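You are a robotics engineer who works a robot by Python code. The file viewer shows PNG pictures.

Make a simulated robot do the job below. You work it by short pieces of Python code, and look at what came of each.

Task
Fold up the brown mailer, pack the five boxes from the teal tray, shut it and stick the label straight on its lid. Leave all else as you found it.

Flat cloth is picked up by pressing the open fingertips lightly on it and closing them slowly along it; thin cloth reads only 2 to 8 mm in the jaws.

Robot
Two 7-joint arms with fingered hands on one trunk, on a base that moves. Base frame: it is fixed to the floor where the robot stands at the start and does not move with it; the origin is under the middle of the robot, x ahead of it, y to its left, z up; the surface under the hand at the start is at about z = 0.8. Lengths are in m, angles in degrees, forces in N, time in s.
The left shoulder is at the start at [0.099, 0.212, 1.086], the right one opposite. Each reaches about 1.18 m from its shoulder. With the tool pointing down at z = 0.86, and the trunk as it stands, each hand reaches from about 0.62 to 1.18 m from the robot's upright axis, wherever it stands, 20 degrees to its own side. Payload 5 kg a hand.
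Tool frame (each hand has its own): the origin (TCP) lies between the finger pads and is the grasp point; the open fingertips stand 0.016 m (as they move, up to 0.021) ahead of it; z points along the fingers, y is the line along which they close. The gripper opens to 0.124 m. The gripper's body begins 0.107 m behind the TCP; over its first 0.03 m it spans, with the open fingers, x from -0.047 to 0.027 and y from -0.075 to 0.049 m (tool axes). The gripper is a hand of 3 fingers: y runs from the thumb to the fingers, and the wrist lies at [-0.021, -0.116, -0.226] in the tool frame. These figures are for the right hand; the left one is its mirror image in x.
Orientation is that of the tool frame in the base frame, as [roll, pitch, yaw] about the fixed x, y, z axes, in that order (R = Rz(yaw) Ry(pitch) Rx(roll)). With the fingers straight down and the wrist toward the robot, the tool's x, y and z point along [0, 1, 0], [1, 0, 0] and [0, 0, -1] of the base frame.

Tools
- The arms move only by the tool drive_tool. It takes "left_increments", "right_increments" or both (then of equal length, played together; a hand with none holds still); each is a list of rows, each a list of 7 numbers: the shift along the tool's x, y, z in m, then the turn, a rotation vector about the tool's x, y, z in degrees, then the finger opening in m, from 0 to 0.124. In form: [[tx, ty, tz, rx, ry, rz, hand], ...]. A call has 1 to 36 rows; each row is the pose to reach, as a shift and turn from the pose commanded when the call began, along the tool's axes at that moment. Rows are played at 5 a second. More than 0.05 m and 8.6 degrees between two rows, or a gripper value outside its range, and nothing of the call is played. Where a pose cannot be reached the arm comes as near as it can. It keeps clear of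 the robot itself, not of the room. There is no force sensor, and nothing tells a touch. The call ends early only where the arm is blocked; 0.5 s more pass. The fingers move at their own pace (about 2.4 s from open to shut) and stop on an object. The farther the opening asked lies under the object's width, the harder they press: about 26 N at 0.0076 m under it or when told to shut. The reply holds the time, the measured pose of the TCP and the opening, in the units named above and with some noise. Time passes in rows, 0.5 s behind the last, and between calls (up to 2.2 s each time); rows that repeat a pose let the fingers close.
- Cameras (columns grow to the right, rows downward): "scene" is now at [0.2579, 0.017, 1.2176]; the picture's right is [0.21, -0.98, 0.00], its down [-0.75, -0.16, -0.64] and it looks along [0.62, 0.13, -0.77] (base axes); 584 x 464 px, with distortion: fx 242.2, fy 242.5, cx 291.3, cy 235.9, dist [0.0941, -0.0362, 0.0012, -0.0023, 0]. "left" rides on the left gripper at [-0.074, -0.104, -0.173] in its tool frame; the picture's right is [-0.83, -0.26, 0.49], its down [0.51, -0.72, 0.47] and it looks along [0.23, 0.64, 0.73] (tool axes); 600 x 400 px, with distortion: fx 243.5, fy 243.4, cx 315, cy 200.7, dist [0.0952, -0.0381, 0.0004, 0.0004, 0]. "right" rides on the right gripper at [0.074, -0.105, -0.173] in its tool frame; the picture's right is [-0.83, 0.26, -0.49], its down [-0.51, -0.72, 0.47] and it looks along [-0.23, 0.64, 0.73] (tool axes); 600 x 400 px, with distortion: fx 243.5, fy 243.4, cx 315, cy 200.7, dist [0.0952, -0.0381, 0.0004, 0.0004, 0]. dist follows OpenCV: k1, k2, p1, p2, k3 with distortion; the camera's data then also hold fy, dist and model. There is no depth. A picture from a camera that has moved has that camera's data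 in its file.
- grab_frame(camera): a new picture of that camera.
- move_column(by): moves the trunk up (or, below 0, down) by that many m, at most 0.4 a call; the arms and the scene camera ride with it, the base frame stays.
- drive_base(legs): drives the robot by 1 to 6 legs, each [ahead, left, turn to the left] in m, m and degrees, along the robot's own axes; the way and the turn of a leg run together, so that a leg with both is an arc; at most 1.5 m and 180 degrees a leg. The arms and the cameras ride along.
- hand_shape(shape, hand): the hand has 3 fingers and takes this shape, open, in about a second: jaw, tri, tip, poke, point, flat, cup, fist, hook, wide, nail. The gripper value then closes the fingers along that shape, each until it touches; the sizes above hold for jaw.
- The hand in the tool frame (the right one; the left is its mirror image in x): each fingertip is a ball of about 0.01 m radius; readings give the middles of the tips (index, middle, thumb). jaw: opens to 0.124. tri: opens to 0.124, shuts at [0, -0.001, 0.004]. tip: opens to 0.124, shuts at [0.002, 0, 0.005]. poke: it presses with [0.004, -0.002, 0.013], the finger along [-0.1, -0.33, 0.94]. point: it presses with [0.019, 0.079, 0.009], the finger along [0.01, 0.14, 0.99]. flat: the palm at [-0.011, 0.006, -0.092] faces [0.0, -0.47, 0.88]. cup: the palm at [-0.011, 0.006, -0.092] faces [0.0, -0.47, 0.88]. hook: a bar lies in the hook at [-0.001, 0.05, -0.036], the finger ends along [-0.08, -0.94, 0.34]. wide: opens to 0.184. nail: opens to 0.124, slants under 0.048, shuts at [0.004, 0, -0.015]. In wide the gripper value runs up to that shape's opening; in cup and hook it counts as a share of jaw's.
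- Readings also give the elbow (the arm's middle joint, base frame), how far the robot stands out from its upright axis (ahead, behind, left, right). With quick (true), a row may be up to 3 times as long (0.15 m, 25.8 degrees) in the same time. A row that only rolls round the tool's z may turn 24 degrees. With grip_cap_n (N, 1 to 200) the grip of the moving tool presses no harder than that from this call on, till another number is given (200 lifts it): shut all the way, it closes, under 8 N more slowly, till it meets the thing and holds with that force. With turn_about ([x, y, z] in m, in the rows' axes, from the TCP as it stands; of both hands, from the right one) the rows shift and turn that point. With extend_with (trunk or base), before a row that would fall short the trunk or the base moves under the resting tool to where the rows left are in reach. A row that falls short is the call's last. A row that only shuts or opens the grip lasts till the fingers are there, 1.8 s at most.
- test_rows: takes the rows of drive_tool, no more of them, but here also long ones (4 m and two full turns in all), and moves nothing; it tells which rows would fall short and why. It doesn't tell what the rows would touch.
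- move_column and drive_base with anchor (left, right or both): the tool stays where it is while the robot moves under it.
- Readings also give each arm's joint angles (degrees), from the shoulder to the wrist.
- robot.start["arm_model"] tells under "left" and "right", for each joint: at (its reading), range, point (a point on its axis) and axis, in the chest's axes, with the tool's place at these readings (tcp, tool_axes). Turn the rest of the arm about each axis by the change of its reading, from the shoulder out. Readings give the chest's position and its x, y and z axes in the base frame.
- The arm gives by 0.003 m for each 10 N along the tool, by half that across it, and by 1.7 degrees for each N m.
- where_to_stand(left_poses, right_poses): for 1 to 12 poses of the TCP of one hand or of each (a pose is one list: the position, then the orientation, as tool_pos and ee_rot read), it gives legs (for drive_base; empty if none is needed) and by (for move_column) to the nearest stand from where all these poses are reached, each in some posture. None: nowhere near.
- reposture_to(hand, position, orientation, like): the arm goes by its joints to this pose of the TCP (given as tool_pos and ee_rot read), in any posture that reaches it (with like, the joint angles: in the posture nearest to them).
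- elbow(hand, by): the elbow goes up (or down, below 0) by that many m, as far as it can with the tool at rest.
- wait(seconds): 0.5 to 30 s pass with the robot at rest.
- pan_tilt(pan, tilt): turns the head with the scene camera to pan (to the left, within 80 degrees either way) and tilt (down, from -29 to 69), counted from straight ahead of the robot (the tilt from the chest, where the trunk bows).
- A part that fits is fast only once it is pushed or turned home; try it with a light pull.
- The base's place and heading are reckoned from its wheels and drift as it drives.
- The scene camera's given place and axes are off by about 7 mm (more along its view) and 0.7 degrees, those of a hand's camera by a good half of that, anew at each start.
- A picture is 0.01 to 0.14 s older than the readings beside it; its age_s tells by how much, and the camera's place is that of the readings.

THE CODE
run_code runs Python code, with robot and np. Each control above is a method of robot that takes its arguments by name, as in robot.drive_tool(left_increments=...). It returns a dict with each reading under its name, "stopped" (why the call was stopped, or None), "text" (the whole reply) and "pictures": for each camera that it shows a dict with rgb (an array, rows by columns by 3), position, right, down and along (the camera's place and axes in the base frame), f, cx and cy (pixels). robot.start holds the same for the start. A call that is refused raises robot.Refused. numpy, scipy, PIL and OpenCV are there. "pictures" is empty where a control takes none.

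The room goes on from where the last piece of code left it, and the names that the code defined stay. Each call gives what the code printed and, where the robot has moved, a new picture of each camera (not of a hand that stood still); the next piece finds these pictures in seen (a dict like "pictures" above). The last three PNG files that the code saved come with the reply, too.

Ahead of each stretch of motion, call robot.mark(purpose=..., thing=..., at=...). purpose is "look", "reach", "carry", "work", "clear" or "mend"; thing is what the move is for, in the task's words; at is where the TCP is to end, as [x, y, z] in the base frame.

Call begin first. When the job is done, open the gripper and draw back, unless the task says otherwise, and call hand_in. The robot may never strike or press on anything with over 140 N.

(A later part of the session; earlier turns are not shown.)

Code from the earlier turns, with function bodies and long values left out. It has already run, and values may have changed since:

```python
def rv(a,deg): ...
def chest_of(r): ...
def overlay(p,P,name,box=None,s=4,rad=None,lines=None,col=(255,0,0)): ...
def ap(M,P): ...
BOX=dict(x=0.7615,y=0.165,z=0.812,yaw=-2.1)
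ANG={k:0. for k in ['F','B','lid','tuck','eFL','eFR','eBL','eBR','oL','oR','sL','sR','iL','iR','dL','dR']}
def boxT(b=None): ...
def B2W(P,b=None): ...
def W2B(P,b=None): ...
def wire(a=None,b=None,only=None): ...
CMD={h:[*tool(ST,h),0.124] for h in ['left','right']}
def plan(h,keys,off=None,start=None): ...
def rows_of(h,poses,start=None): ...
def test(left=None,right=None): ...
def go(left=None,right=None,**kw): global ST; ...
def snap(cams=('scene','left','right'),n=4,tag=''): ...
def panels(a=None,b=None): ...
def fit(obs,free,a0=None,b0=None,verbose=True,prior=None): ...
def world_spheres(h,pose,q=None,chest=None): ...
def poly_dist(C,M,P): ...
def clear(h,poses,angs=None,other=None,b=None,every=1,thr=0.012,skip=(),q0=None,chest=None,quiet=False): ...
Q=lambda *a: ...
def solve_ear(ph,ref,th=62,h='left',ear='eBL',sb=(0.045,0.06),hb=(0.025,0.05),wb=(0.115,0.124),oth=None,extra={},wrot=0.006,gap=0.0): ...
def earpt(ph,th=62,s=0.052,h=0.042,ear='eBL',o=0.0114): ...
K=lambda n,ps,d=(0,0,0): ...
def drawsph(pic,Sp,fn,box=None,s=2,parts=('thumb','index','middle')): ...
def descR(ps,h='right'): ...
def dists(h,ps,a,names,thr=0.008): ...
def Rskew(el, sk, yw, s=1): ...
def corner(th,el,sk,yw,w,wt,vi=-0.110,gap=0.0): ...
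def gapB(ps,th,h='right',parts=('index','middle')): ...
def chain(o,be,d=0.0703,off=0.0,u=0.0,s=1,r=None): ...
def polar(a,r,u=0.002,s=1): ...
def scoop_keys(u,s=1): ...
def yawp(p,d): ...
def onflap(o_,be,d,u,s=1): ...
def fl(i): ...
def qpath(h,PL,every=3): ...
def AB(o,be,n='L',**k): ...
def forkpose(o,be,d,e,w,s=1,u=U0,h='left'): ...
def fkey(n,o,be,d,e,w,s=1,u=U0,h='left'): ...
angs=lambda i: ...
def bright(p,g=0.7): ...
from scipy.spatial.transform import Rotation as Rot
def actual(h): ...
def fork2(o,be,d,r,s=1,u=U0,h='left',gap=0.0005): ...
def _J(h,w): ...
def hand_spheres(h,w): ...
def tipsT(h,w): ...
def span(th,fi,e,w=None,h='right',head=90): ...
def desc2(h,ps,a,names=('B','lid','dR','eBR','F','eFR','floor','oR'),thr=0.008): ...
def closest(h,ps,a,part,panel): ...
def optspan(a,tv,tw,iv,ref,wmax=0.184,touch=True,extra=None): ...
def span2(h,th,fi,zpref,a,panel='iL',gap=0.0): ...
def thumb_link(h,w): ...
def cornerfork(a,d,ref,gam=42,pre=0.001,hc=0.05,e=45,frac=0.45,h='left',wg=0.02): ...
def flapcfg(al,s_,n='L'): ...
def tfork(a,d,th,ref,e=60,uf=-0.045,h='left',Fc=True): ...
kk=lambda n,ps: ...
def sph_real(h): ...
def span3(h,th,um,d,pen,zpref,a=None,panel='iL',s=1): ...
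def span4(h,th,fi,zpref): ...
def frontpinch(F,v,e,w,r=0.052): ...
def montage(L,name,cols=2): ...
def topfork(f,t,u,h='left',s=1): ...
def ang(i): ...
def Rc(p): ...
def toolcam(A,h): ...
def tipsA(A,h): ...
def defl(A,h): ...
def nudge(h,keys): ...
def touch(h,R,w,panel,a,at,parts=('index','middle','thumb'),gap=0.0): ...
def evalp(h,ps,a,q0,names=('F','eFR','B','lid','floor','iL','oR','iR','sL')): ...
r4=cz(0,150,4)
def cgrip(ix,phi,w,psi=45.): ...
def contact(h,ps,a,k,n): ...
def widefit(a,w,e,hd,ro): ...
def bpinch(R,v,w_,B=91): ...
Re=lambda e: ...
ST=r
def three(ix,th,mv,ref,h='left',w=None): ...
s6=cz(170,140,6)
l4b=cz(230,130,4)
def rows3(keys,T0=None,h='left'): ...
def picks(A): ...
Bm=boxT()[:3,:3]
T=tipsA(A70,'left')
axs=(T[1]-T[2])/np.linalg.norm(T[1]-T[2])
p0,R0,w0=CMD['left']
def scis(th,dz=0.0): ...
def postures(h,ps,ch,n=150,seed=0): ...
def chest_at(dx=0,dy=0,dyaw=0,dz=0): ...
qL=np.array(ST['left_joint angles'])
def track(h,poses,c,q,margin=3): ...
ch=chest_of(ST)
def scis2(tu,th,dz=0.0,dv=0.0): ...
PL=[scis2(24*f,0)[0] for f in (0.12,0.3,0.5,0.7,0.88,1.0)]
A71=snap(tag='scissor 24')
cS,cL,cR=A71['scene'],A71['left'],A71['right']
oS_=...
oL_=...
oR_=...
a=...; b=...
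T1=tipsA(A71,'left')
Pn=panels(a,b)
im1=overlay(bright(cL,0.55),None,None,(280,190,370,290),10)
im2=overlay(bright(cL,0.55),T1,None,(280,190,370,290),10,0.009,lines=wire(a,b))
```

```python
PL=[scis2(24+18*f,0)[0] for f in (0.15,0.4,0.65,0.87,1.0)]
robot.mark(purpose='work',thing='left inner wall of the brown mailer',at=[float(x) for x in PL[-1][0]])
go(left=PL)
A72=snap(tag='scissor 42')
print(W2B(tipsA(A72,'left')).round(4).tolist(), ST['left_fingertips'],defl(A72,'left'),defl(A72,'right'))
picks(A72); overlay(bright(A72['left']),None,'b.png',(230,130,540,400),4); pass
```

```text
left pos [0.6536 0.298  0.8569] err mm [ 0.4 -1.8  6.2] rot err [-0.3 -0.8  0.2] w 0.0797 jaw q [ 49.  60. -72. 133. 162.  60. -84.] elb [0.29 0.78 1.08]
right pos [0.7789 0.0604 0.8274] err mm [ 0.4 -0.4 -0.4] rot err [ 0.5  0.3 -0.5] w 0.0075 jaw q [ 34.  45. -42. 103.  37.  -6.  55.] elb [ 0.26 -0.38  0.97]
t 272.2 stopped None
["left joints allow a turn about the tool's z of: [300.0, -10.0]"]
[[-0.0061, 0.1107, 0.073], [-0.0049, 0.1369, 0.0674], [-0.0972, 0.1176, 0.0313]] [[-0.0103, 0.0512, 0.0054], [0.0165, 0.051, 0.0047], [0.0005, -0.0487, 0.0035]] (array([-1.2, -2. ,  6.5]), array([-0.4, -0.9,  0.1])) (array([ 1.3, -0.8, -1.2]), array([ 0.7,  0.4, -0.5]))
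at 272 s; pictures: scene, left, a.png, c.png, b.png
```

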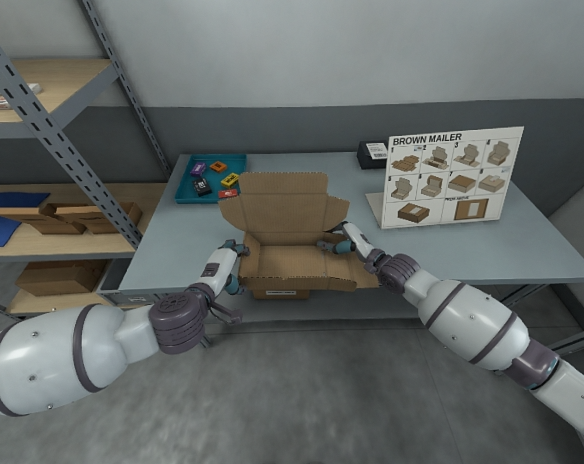

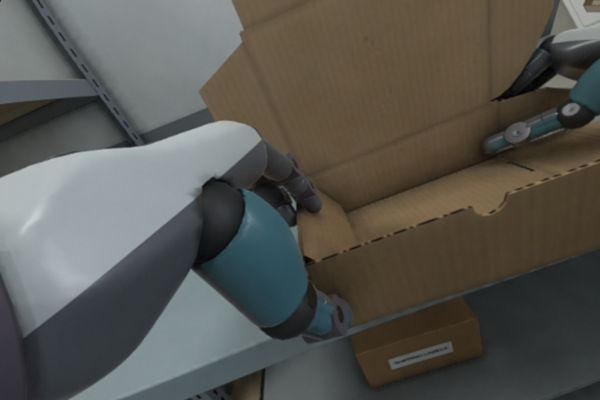

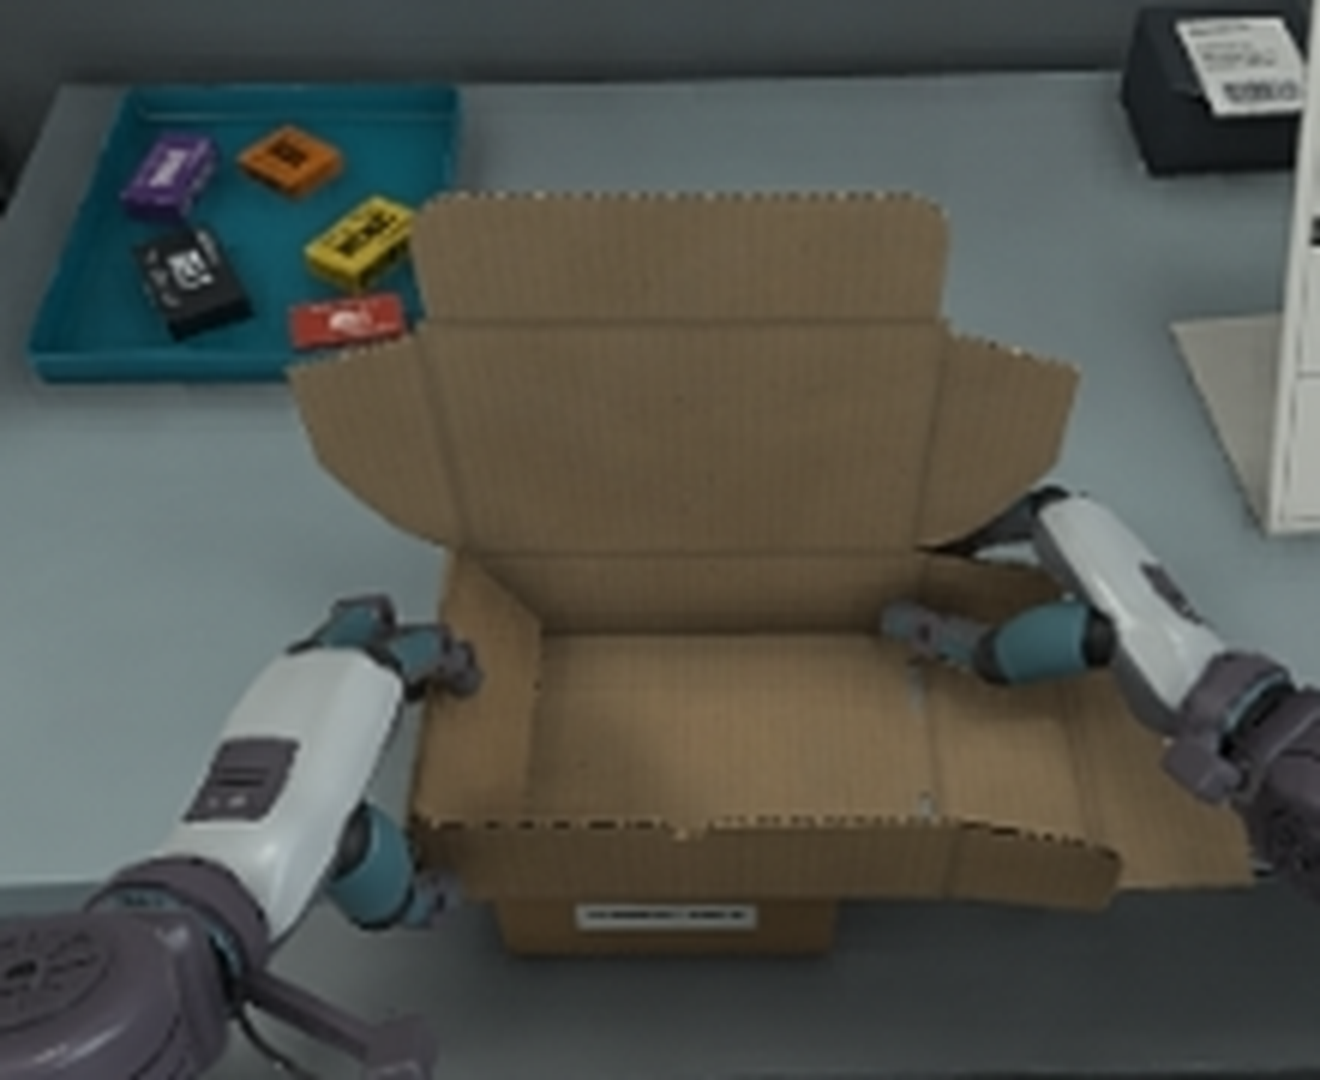

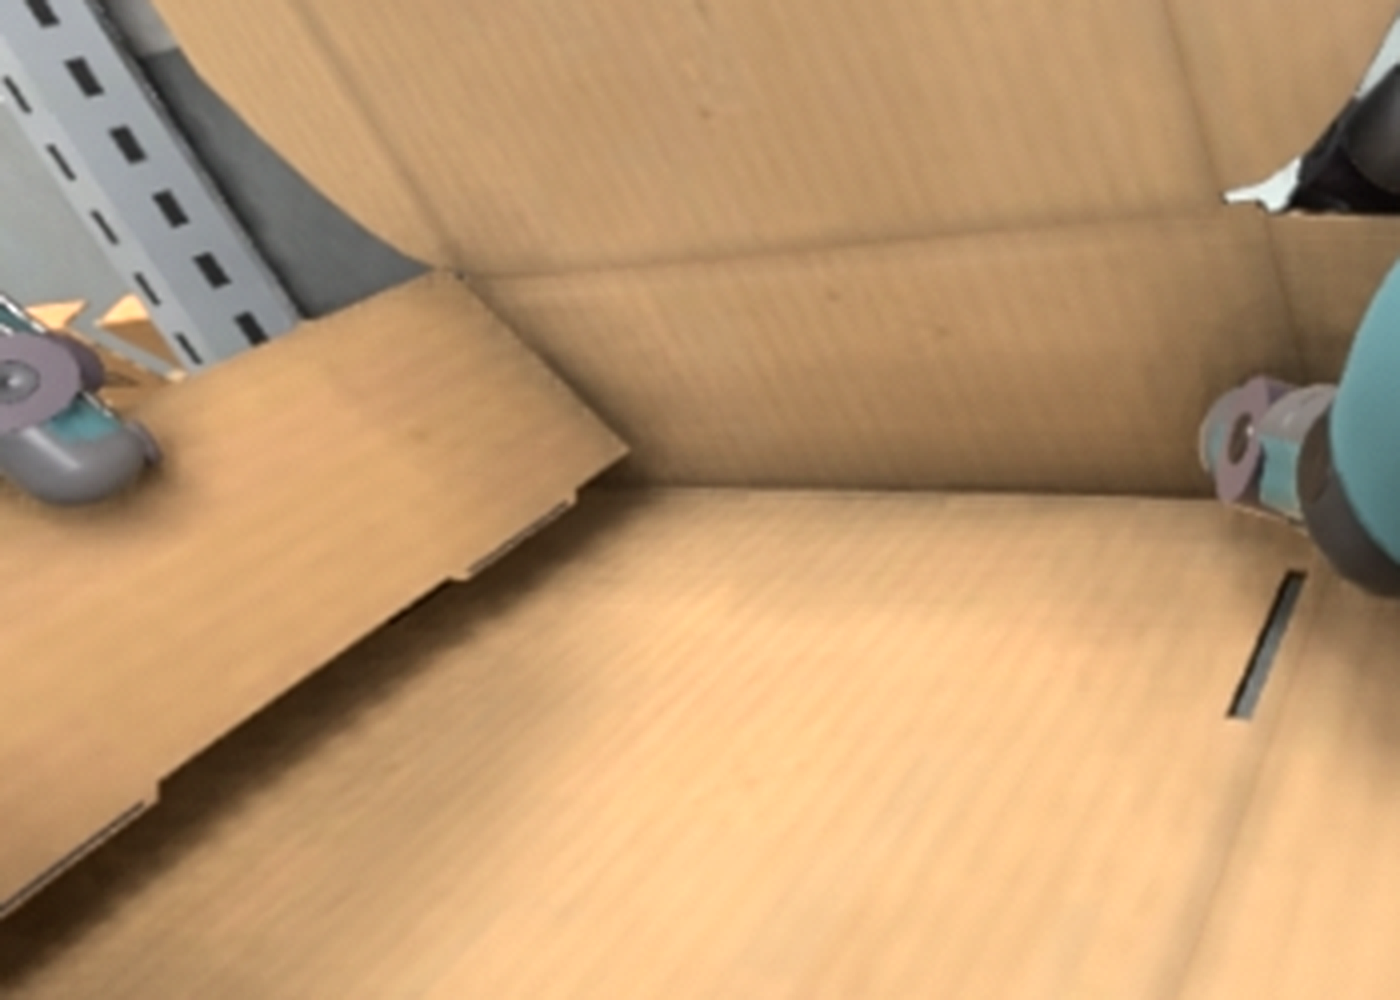

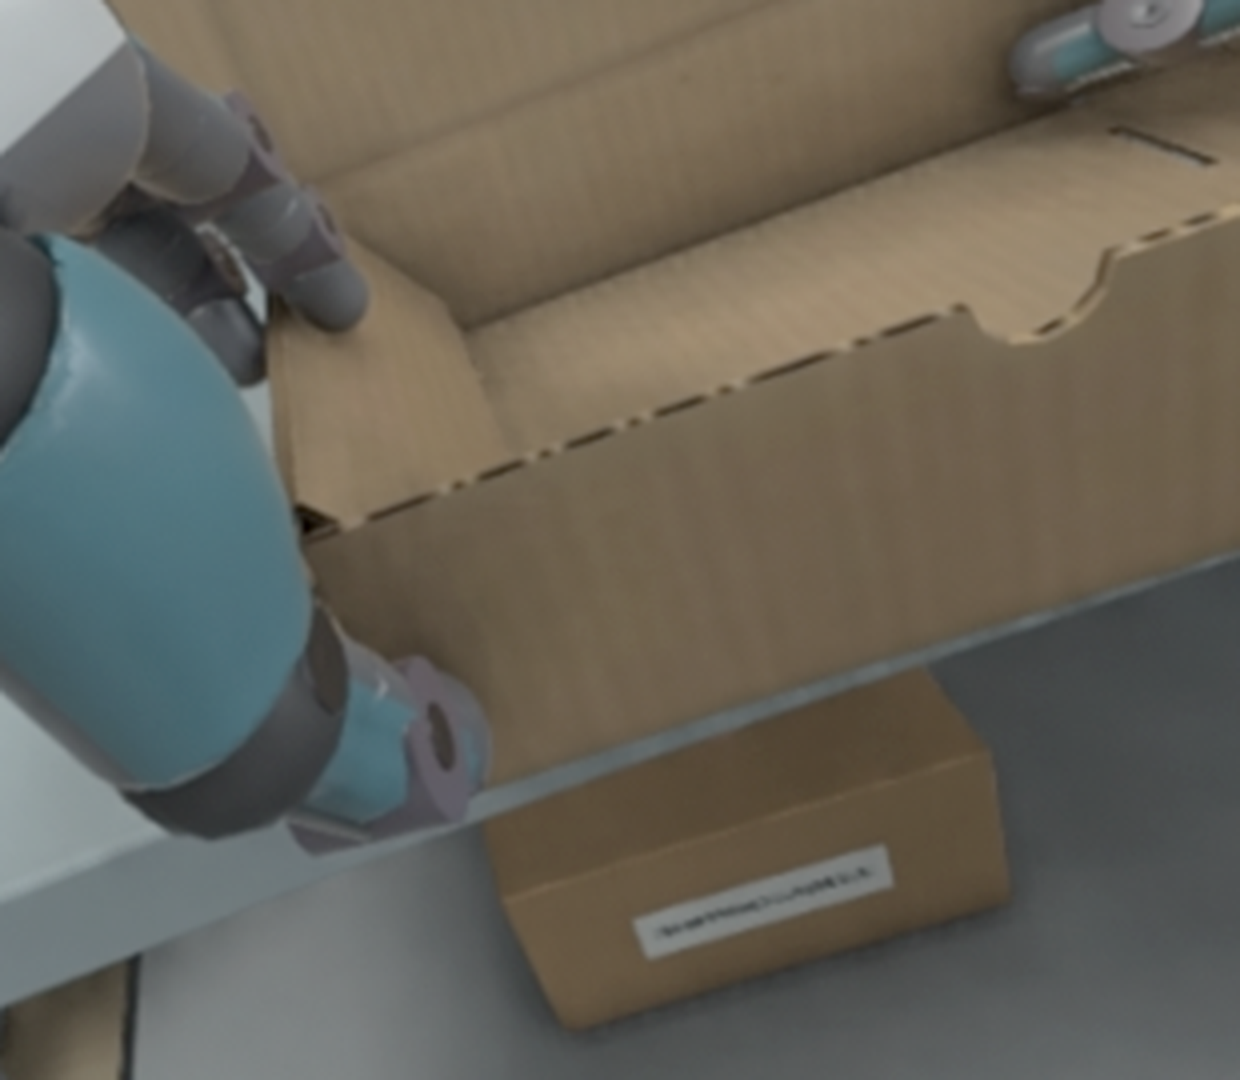

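```python
cS,cL,cR=A72['scene'],A72['left'],A72['right']
oS_=[(cS,'dL',(.286,.181),s6(288,369)),(cS,'dR',(.286,-.181),s6(1082,370)),(cS,'lid',(.315,.118),s6(421,321)),(cS,'lid',(.315,-.118),s6(946,319)),
(cS,'iL',(.0757,.2793,-.0014),s6(541,627)),(cS,'floor',(-.0265,-.1225),s6(926,793)),(cS,'F',(-.155,-.1262,-.0014),s6(957,822))]
oL_=[(cL,'iL',(.0757,.2793,-.0028),l4b(442,299)),(cL,'iL',(-.079,.209,-.0028),l4b(298,503)),(cL,'iL',((-.0757,.2793,-.0028),(.0757,.2793,-.0028)),l4b(503,447)),(cL,'F',(-.155,.013,-.0014),l4b(965,306)),(cL,'F',(-.155,-.013,-.0014),l4b(1108,253)),(cL,'F',((-.155,.12,-.0014),(-.155,0,-.0014)),l4b(380,513)),(cL,'floor',(.0265,-.1225),l4b(1215,161)),(cL,'floor',(.06,-.1225),l4b(1112,130)),(cL,'oL',((.083,.202,-.0028),(-.083,.202,-.0028)),l4b(270,400)),(cL,'floor',((-.0832,.12,-.0028),(-.0832,-.12,-.0028)),l4b(700,720)),(cL,'floor',((.0804,.12),(.0804,-.12)),l4b(600,281))]
oR_=[(cR,'iL',(.0757,.2793,-.0028),r4(628,450)),(cR,'iL',(.079,.209,-.0028),r4(432,268)),(cR,'floor',(.0265,-.1225),r4(1239,717)),(cR,'floor',(.06,-.1225),r4(1297,572)),(cR,'B',(.155,-.1262),r4(1263,206)),(cR,'floor',((.0804,.12),(.0804,-.12)),r4(1200,498)),(cR,'floor',((.0804,.12),(.0804,-.12)),r4(700,487)),(cR,'iL',(-.029,.2793,-.0028),r4(159,783))]
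a,b=fit(oS_+oL_+oR_,['x','y','yaw','z','roll','pitch','B','F','oL','sL','iL'],a0=dict(oL=90,sL=20,iL=120,B=88,F=90))
T1=tipsA(A72,'left'); Pn=panels(a,b); print(W2B(T1,b).round(4).tolist(),[ (poly_dist(T1,*Pn[n])).round(4) for n in ('oL','iL','F')])
print(W2B(ap(Pn['sL'][0],[[0,.202,-.0014],[0,.209,-.0014]]),b))
hq=snap(cams=('left',),n=12,tag='hq')
im1=overlay(bright(hq['left'],0.5),None,None,(280,195,350,285),11); im2=overlay(bright(hq['left'],0.5),T1,None,(280,195,350,285),11,0.009,lines=wire(a,b)); montage([im1,im2],'b.png')
```

```text
{'x': (np.float64(0.704), np.float64(0.5)), 'y': (np.float64(0.1763), np.float64(0.4)), 'yaw': (np.float64(-0.4809), np.float64(0.2)), 'z': (np.float64(0.8009), np.float64(0.5)), 'roll': (np.float64(-0.0302), np.float64(0.2)), 'pitch': (np.float64(-0.0644), np.float64(0.3)), 'B': (np.float64(90.4), np.float64(0.5)), 'F': (np.float64(90.8), np.float64(1.1)), 'oL': (np.float64(88.8), np.float64(0.7)), 'sL': (np.float64(43.9), np.float64(9.2)), 'iL': (np.float64(104.7), np.float64(8.7))}
res [0.5 0.3 0.4 0.8 1.  0.7 1.  0.9 1.2 0.1 4.3 1.7 0.4 1.8 0.9 0.3 0.8 0.8 0.9 4.5 0.6 0.6 0.4 0.1 0.1 2.7]
[[-0.0047, 0.1114, 0.0748], [-0.0034, 0.1376, 0.0693], [-0.0959, 0.1191, 0.0332]] [array([0.0179, 0.0058, 0.0153]), array([0.0096, 0.0126, 0.0245]), array([0.0747, 0.0768, 0.0132])]
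[[-0.      0.1305  0.0716]
 [-0.      0.1258  0.0767]]
at 272 s; pictures: b.png
```

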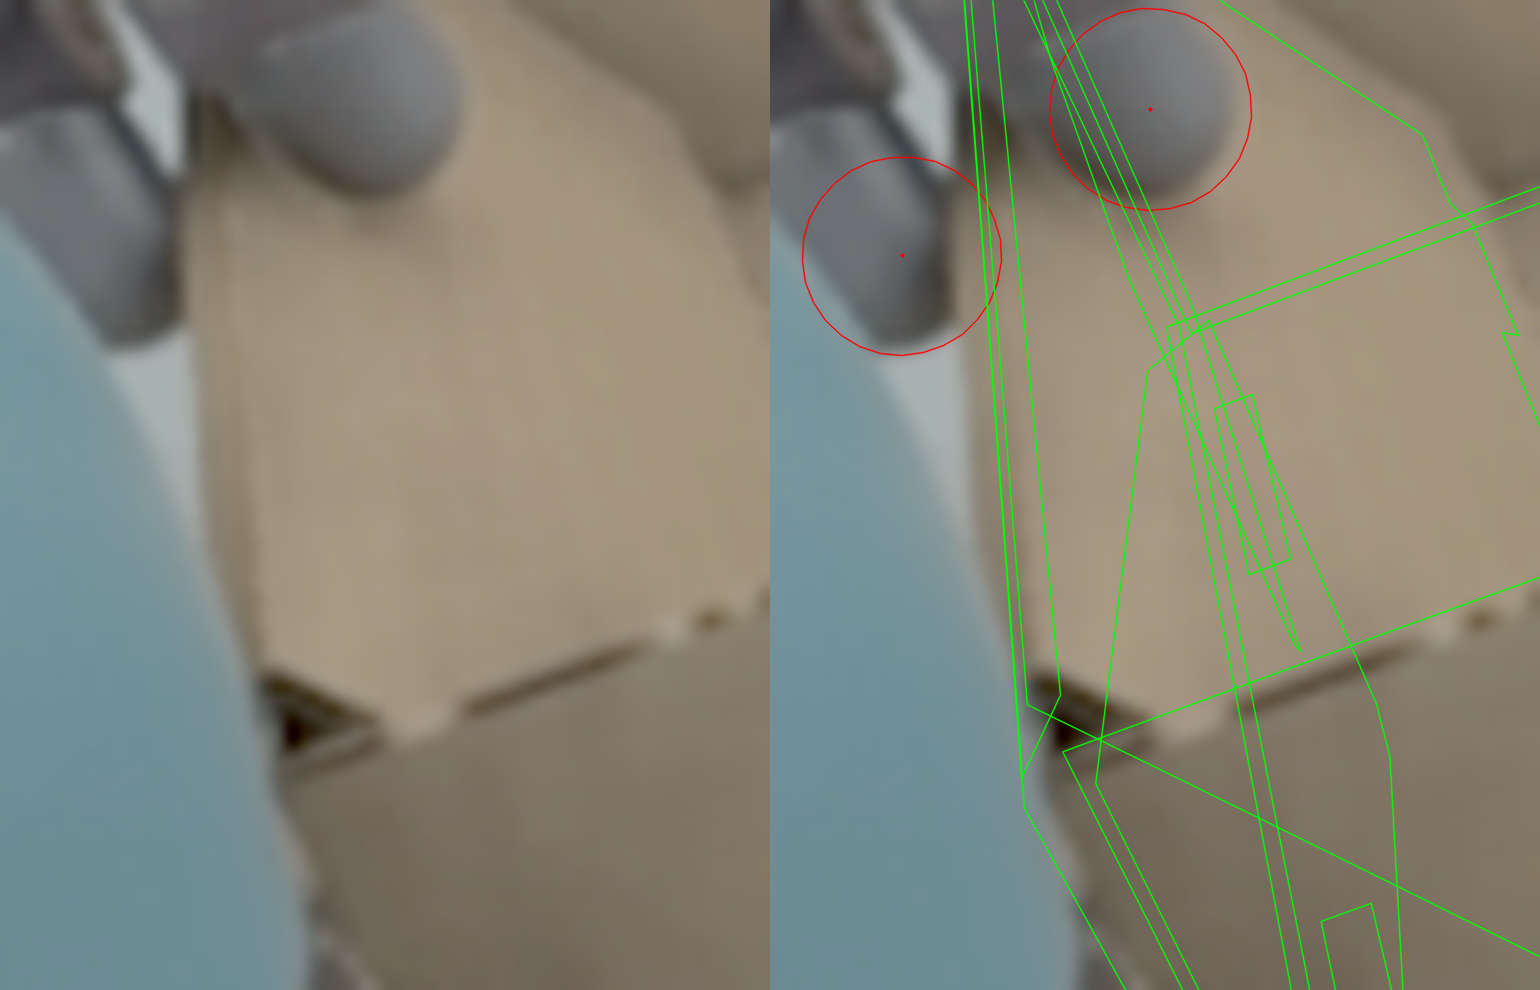

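```python
BOX.update(x=0.704,y=0.1763,yaw=-0.5); Bm=boxT()[:3,:3]; ANG.update(F=90.5,B=90.4,oL=89,sL=42,iL=106,eBL=91,eFL=92)
PL=nudge('left',[(5,(0,-0.001,-0.009))])
robot.mark(purpose='work',thing='left inner wall of the brown mailer',at=[float(x) for x in PL[-1][0]])
go(left=PL)
A74=snap(tag='scissor down')
print(W2B(tipsA(A74,'left')).round(4).tolist(), ST['left_fingertips'],defl(A74,'left'),defl(A74,'right'))
picks(A74); overlay(bright(A74['left']),None,'b.png',(230,130,540,400),4); pass
```

```text
left pos [0.6536 0.299  0.8487] err mm [0.4 0.2 7. ] rot err [-0.1 -0.7  0.2] w 0.0796 jaw q [ 48.  60. -72. 132. 162.  59. -83.] elb [0.29 0.77 1.08]
right pos [0.779  0.0606 0.8273] err mm [ 0.5 -0.2 -0.5] rot err [ 0.5  0.3 -0.5] w 0.0075 jaw q [ 34.  45. -42. 103.  37.  -6.  55.] elb [ 0.26 -0.38  0.97]
t 273.5 stopped None
["left joints allow a turn about the tool's z of: [300.0, -10.0]"]
[[-0.0043, 0.1126, 0.0639], [-0.0038, 0.1397, 0.0582], [-0.0956, 0.1201, 0.0225]] [[-0.0103, 0.0512, 0.0054], [0.0173, 0.0503, 0.0044], [0.0005, -0.0487, 0.0035]] (array([-0.7,  0.1,  6.6]), array([-0.2, -0.7,  0.2])) (array([ 1.4, -0.7, -1.2]), array([ 0.7,  0.5, -0.5]))
at 274 s; pictures: scene, left, a.png, c.png, b.png
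```

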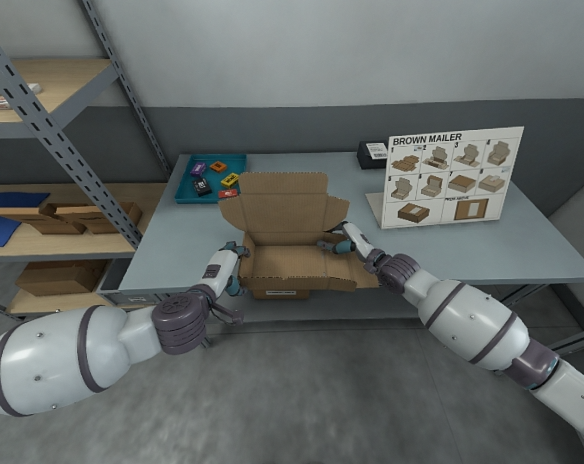

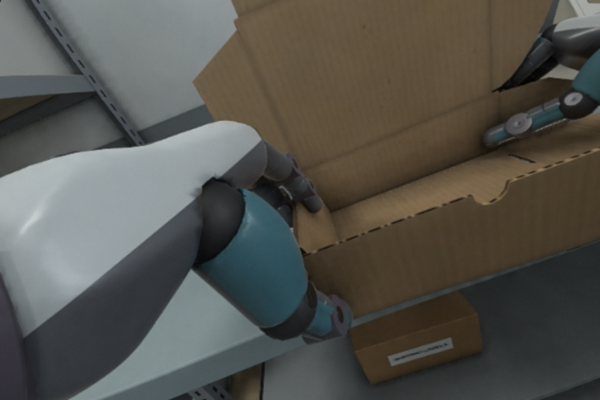

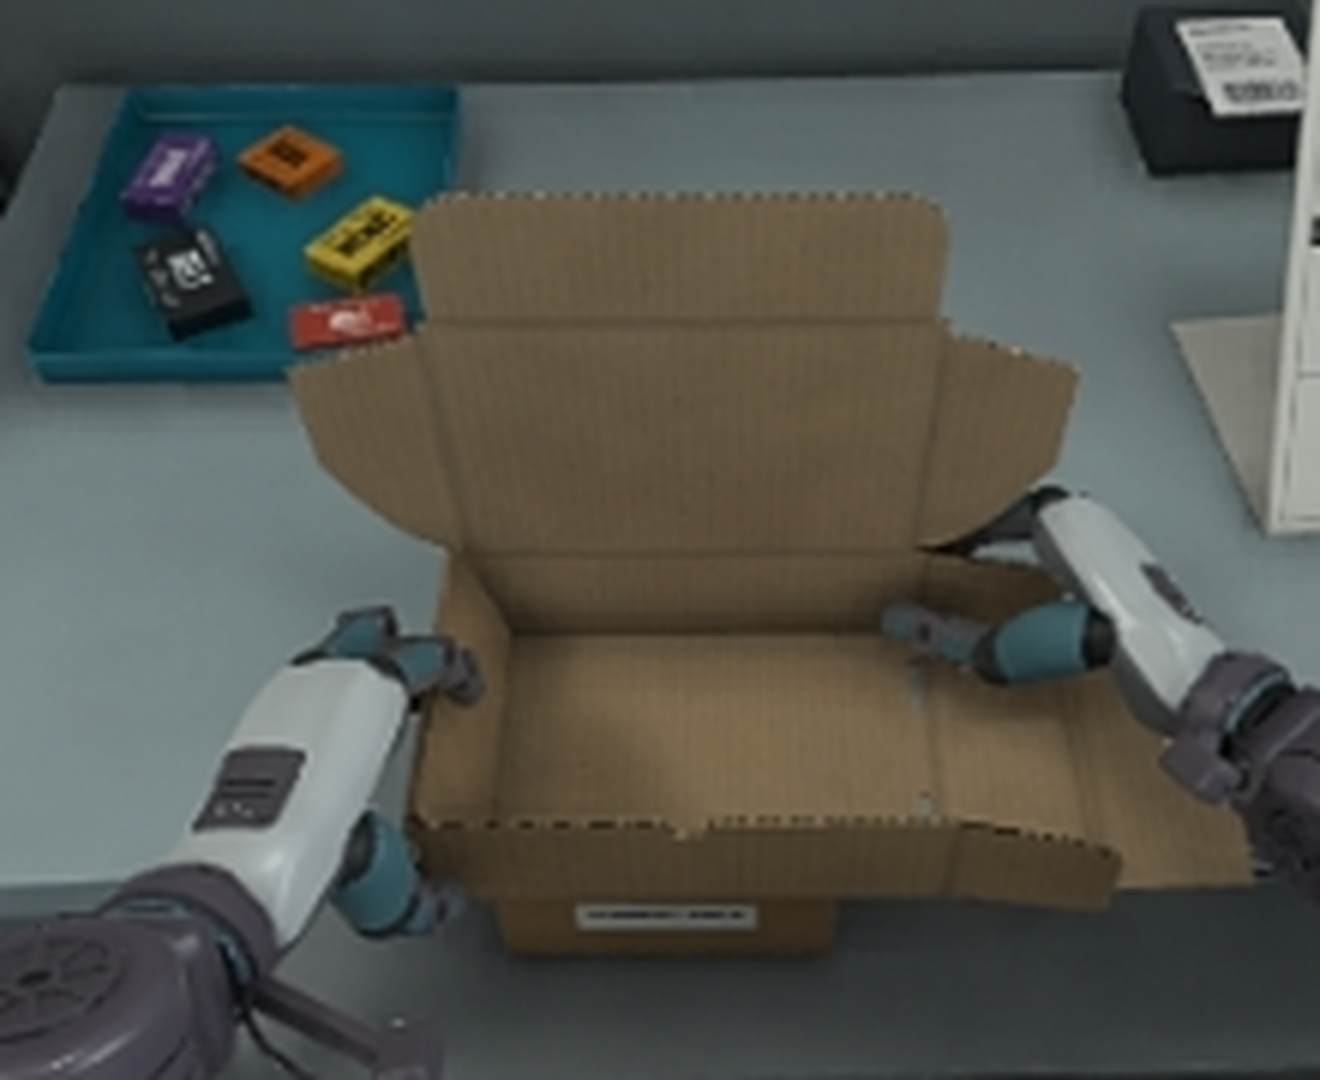

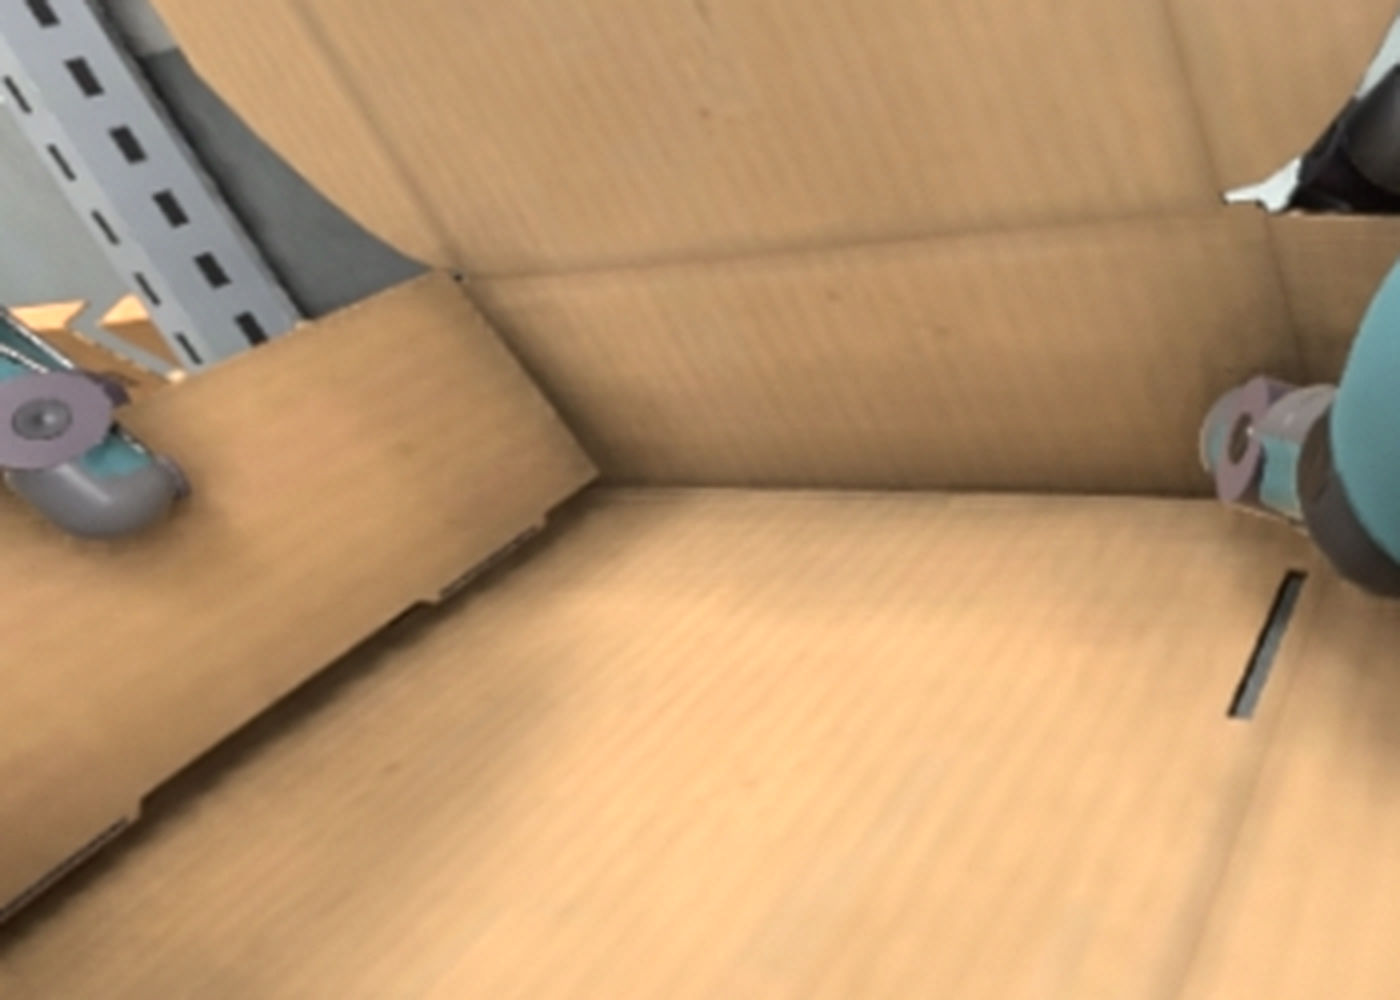

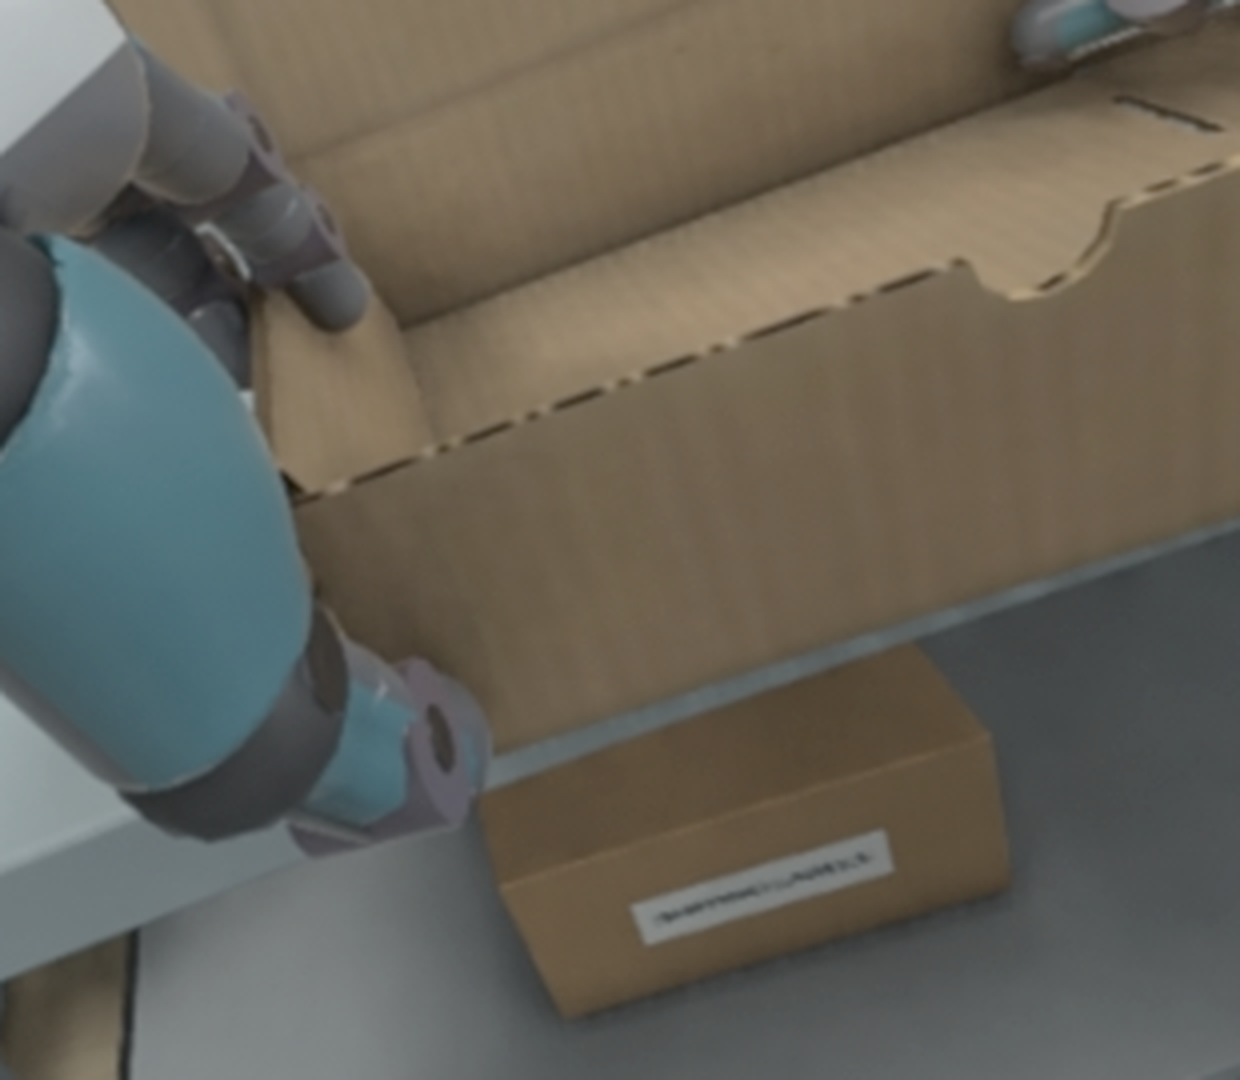

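```python
cR=A74['right']; cL=A74['left']
obs=[(cR,'iL',(.0757,.2793,-.0028),r4(596,470)),(cR,'iL',(.079,.209,-.0028),r4(442,268)),(cR,'iL',(-.029,.2793,-.0028),r4(140,803)),(cL,'iL',(-.079,.209,-.0028),l4b(281,468)),(cL,'iL',((-.0757,.2793,-.0028),(.0757,.2793,-.0028)),l4b(430,430)),(cL,'oL',((.083,.202,-.0028),(-.083,.202,-.0028)),l4b(250,350)),(A74['scene'],'iL',(.0757,.2793,-.0014),s6(512,634))]
a,b=fit(obs,['oL','sL','iL'],a0=dict(oL=89,sL=40,iL=120),b0={**BOX,'z':0.8012}); Pn=panels(a,b); print(W2B(ap(Pn['sL'][0],[[0,.202,-.0014],[0,.209,-.0014]]),b))
ANG.update(oL=a['oL'],sL=a['sL'],iL=a['iL'])
ch=chest_of(ST); qL=np.array(ST['left_joint angles']); qR=np.array(ST['right_joint angles'])
pl,Rl=toolcam(A74,'left'); SL=world_spheres('left',[pl,Rl,0.08],qL,ch); SLa=np.concatenate(list(SL.values()))
for hd,e,ro in[(75,55,0),(70,55,0),(70,55,15),(70,50,0),(65,50,0),(75,45,0),(70,45,-15),(70,60,0),(60,55,0)]:
  for u in(0.035,0.045):
    R=Q(hd,e,ro); ps=[B2W([u,0.1255,0.088])-R@tipsT('right',0)[0],R,0.0]
    print(hd,e,ro,u,W2B(tipsT('right',0)@R.T+ps[0]).round(3).tolist()[1:],evalp('right',ps,{},qR,names=('F','eFR','B','lid','dL','iL','sL','dR')))
pR,RR,wR=CMD['right']
for d in[(-0.41,-0.70,0.58),(-0.15,-0.75,0.64),(-0.1,-0.9,0.42),(0,-0.8,0.6)]:
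    d=np.array(d)/np.linalg.norm(d); print(d.round(2))
    for t in(0.0,0.03,0.06,0.09,0.12): print('   ',t,dists('right',[pR+Bm@(d*t+np.array([0.004,0,0.004])),RR,0.024],{},('B','lid','dR','eBR','eFR','F','floor'),thr=0.002))
```

```text
{'oL': (np.float64(87.5), np.float64(0.6)), 'sL': (np.float64(47.6), np.float64(6.7)), 'iL': (np.float64(117.5), np.float64(6.3))}
res [0.9 1.7 2.8 0.7 0.  0.1 1. ]
[[-0.      0.1322  0.0715]
 [-0.      0.1273  0.0765]]
75 55 0 0.035 [[0.059, 0.119, 0.088], [0.039, 0.107, 0.077]] ([64, 34, -66, 101, 92, -25, -42], 0, 0, 19, {'ind-iL': 0, 'ind-sL': 0, 'mid-lid': 7, 'mid-dL': 6, 'mid-iL': 2, 'mid-sL': 2, 'pal-lid': 6})
75 55 0 0.045 [[0.069, 0.119, 0.088], [0.049, 0.107, 0.077]] ([62, 33, -62, 99, 92, -28, -43], 0, 0, 28, {'ind-iL': 0, 'ind-sL': 0, 'mid-lid': -3, 'mid-dL': -4, 'mid-iL': 2, 'mid-sL': 2, 'pal-lid': -4, 'wri-lid': -1, 'wri-dR': -2})
70 55 0 0.035 [[0.058, 0.117, 0.088], [0.037, 0.106, 0.077]] ([66, 36, -71, 104, 77, -19, -24], 0, 0, 19, {'ind-iL': 0, 'ind-sL': 0, 'mid-lid': 6, 'mid-dL': 6, 'mid-iL': 4, 'mid-sL': 4})
70 55 0 0.045 [[0.068, 0.117, 0.088], [0.047, 0.106, 0.077]] ([66, 35, -71, 102, 80, -19, -27], 0, 0, 28, {'ind-iL': 0, 'ind-sL': 0, 'mid-lid': -3, 'mid-dL': -4, 'mid-iL': 4, 'mid-sL': 4, 'pal-lid': 1})
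70 55 15 0.035 [[0.056, 0.113, 0.084], [0.031, 0.107, 0.076]] ([61, 36, -68, 108, 42, -21, 18], 0, 0, 17, {'ind-iL': 0, 'ind-sL': 0, 'mid-lid': -1, 'mid-dL': 0, 'mid-iL': 5, 'mid-sL': 5, 'thu-iL': 7})
70 55 15 0.045 [[0.066, 0.113, 0.084], [0.041, 0.107, 0.076]] ([66, 37, -73, 106, 38, -18, 26], 0, 0, 25, {'ind-iL': 0, 'ind-sL': 0, 'mid-lid': -11, 'mid-dL': -7, 'mid-iL': 5, 'mid-sL': 5, 'thu-iL': 7, 'pal-lid': 0})
70 50 0 0.035 [[0.058, 0.117, 0.088], [0.037, 0.107, 0.075]] ([81, 38, -93, 103, 29, 2, 33], 0, 0, 19, {'ind-iL': 0, 'ind-sL': 0, 'mid-iL': 4, 'mid-sL': 4, 'thu-iL': 7})
70 50 0 0.045 [[0.068, 0.117, 0.088], [0.047, 0.107, 0.075]] ([61, 35, -66, 101, 92, -17, -42], 0, 0, 28, {'ind-iL': 0, 'ind-sL': 0, 'mid-lid': -2, 'mid-dL': -2, 'mid-iL': 4, 'mid-sL': 4, 'thu-iL': 7, 'pal-lid': 3})
65 50 0 0.035 [[0.057, 0.115, 0.088], [0.036, 0.107, 0.075]] ([70, 38, -80, 105, 41, -7, 15], 0, 0, 19, {'ind-iL': 0, 'ind-sL': 0, 'mid-iL': 5, 'mid-sL': 5, 'thu-iL': 7})
65 50 0 0.045 [[0.067, 0.115, 0.088], [0.046, 0.107, 0.075]] ([72, 38, -83, 104, 35, -5, 22], 0, 0, 28, {'ind-iL': 0, 'ind-sL': 0, 'mid-lid': -1, 'mid-dL': -1, 'mid-iL': 5, 'mid-sL': 5, 'thu-iL': 7})
75 45 0 0.035 [[0.059, 0.119, 0.088], [0.039, 0.109, 0.074]] ([81, 38, -94, 98, 19, 13, 42], 0, 0, 19, {'ind-iL': 0, 'ind-sL': 0, 'mid-iL': 2, 'mid-sL': 2, 'thu-iL': 5, 'thu-sL': 7})
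75 45 0 0.045 [[0.069, 0.119, 0.088], [0.049, 0.109, 0.074]] ([80, 37, -92, 97, 13, 13, 48], 0, 0, 28, {'ind-iL': 0, 'ind-sL': 0, 'mid-lid': -1, 'mid-dL': 0, 'mid-iL': 2, 'mid-sL': 2, 'thu-iL': 5, 'thu-sL': 7, 'pal-lid': 0, 'wri-lid': 3, 'wri-dR': 2})
70 45 -15 0.035 [[0.059, 0.122, 0.092], [0.043, 0.109, 0.076]] ([80, 37, -91, 97, -4, 16, 53], 0, 0, 19, {'ind-iL': 0, 'ind-sL': 0, 'mid-iL': 5, 'mid-sL': 5, 'thu-iL': 6, 'thu-sL': 7})
70 45 -15 0.045 [[0.069, 0.122, 0.092], [0.053, 0.109, 0.076]] ([81, 37, -91, 96, -3, 17, 53], 0, 0, 28, {'ind-iL': 0, 'ind-sL': 0, 'mid-lid': 1, 'mid-dL': 1, 'mid-iL': 5, 'mid-sL': 5, 'thu-iL': 6, 'thu-sL': 7, 'wri-lid': -1, 'wri-dR': -2})
70 60 0 0.035 [[0.058, 0.117, 0.088], [0.037, 0.106, 0.078]] ([67, 35, -71, 104, 70, -25, -16], 0, 0, 19, {'ind-iL': 0, 'ind-sL': 0, 'mid-lid': 6, 'mid-dL': 4, 'mid-iL': 4, 'mid-sL': 4, 'pal-lid': 7})
70 60 0 0.045 [[0.068, 0.117, 0.088], [0.047, 0.106, 0.078]] ([66, 34, -68, 103, 72, -27, -19], 0, 0, 28, {'ind-iL': 0, 'ind-sL': 0, 'mid-lid': -3, 'mid-dL': -6, 'mid-iL': 4, 'mid-sL': 4, 'pal-lid': -3})
60 55 0 0.035 [[0.056, 0.113, 0.088], [0.034, 0.106, 0.077]] ([65, 37, -73, 109, 32, -19, 23], 0, 0, 19, {'ind-iL': 0, 'ind-sL': 0, 'mid-lid': 7, 'mid-dL': 7, 'mid-iL': 7, 'mid-sL': 7})
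60 55 0 0.045 [[0.066, 0.113, 0.088], [0.044, 0.106, 0.077]] ([66, 36, -73, 107, 35, -19, 20], 0, 0, 27, {'ind-iL': 0, 'ind-sL': 0, 'mid-lid': -3, 'mid-dL': -3, 'mid-iL': 7, 'mid-sL': 7})
[-0.41 -0.7   0.58]
    0.0 {}
    0.03 {'in-B': -6, 'in-eBR': -6, 'mi-eBR': 0}
    0.06 {'in-dR': 1, 'in-eBR': -1, 'mi-eBR': -11}
    0.09 {}
    0.12 {}
[-0.15 -0.75  0.64]
    0.0 {}
    0.03 {'in-B': 2, 'in-eBR': 2}
    0.06 {}
    0.09 {}
    0.12 {}
[-0.1  -0.9   0.42]
    0.0 {}
    0.03 {}
    0.06 {'in-eBR': 0}
    0.09 {}
    0.12 {}
[ 0.  -0.8  0.6]
    0.0 {}
    0.03 {}
    0.06 {}
    0.09 {}
    0.12 {}
at 274 s; pictures: none, as the robot has not moved
```

```python
Rt=Q(65,50,0)
def atidx(h,R,w,X): return [B2W(X)-R@tipsT(h,w)[0],R,w]
kE=atidx('right',Rt,0.0,(0.033,0.1245,0.098))
slerp=lambda Ra,Rb_,f:Rot.from_rotvec(f*Rot.from_matrix(Rb_@Ra.T).as_rotvec()).as_matrix()@Ra
keys=[(3,pR+Bm@np.array([0.003,-0.006,0.008]),RR,0.024),(5,pR+Bm@np.array([-0.006,-0.075,0.066]),RR,0.024),(3,pR+Bm@np.array([-0.05,-0.08,0.09]),slerp(RR,Rt,0.15),0.012),(4,B2W([0.0,-0.06,0.125]),slerp(RR,Rt,0.55),0.0),(4,B2W([0.028,0.065,0.112]),slerp(RR,Rt,0.93),0.0),(3,*kE)]
PR=plan('right',keys); test(right=PR)
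clear('right',PR,{},thr=0.01,skip=('eBL','eFL'))
```

```text
right 22 rows, max step [0.045 6.768]
every row is in reach
right fingertips at the last pose, as now bent (base frame): [[0.74, 0.304, 0.907], [0.759, 0.288, 0.904], [0.74, 0.285, 0.896]]
  index-B: min -2.4 mm at row 0 (rows 0..4)
  index-dR: min 5.8 mm at row 8 (rows 0..8)
  index-eBR: min 3.6 mm at row 4 (rows 0..5)
  index-other index: min 22.4 mm at row 21 (rows 20..21)
  index-other middle: min 18.2 mm at row 21 (rows 21..21)
  middle-B: min 4.4 mm at row 0 (rows 0..1)
  middle-eBR: min 4.9 mm at row 0 (rows 0..6)
  palm-eBR: min 9.5 mm at row 0 (rows 0..0)
  thumb-B: min 6.3 mm at row 0 (rows 0..1)
  thumb-floor: min 7.3 mm at row 0 (rows 0..1)
  thumb-other index: min 18.7 mm at row 21 (rows 20..21)
  thumb-table: min 10.0 mm at row 0 (rows 0..0)
  end q [ 73.  39. -83. 107.  25.  -6.  33.] elbow [ 0.47 -0.32  1.07]
at 274 s; pictures: scene
```

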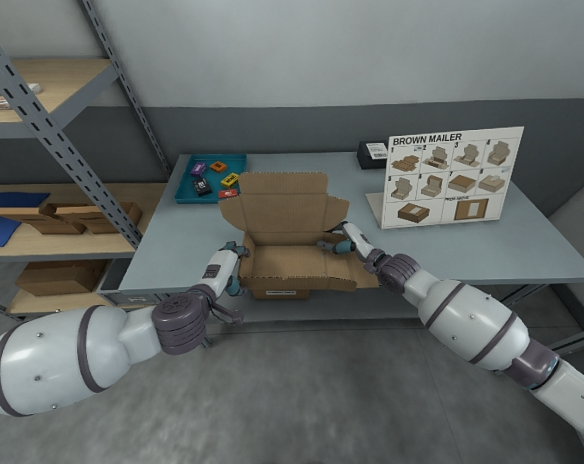

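```python
robot.mark(purpose='reach',thing='top of the left side wall',at=[float(x) for x in PR[-1][0]])
go(right=PR)
A75=snap(tag='right over ridge')
print(W2B(tipsA(A75,'left')).round(4).tolist(),defl(A75,'left'),W2B(tipsA(A75,'right')).round(4).tolist(),defl(A75,'right'))
overlay(A75['scene'],None,'a.png',(170,140,390,320),6); overlay(bright(A75['left']),None,'b.png',(230,130,540,400),4); overlay(bright(A75['right']),None,'c.png',(100,100,420,400),4); pass
```

```text
left pos [0.6546 0.2978 0.8476] err mm [ 1.4 -1.   5.9] rot err [-0.2 -0.5  0.1] w 0.0796 jaw q [ 48.  60. -72. 132. 162.  59. -84.] elb [0.29 0.77 1.08]
right pos [0.7416 0.2865 0.9013] err mm [ 0.5 -0.6  3.4] rot err [ 0.3  0.4 -0.1] w 0.0002 jaw q [ 73.  39. -82. 107.  27.  -6.  32.] elb [ 0.47 -0.33  1.07]
t 279.1 stopped None
["right joints allow a turn about the tool's z of: [120.0, -270.0]"]
[[-0.0051, 0.1129, 0.0628], [-0.0044, 0.1398, 0.0569], [-0.0964, 0.1204, 0.0215]] (array([-1.3,  0.3,  5.4]), array([-0.1, -0.5,  0.2])) [[0.0338, 0.1201, 0.0982], [0.0515, 0.1082, 0.0955], [0.0357, 0.1087, 0.0912]] (array([-0.5, -0.3,  0.9]), array([ 0.4,  0.3, -0.2]))
at 279 s; pictures: scene, right, a.png, b.png, c.png
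```

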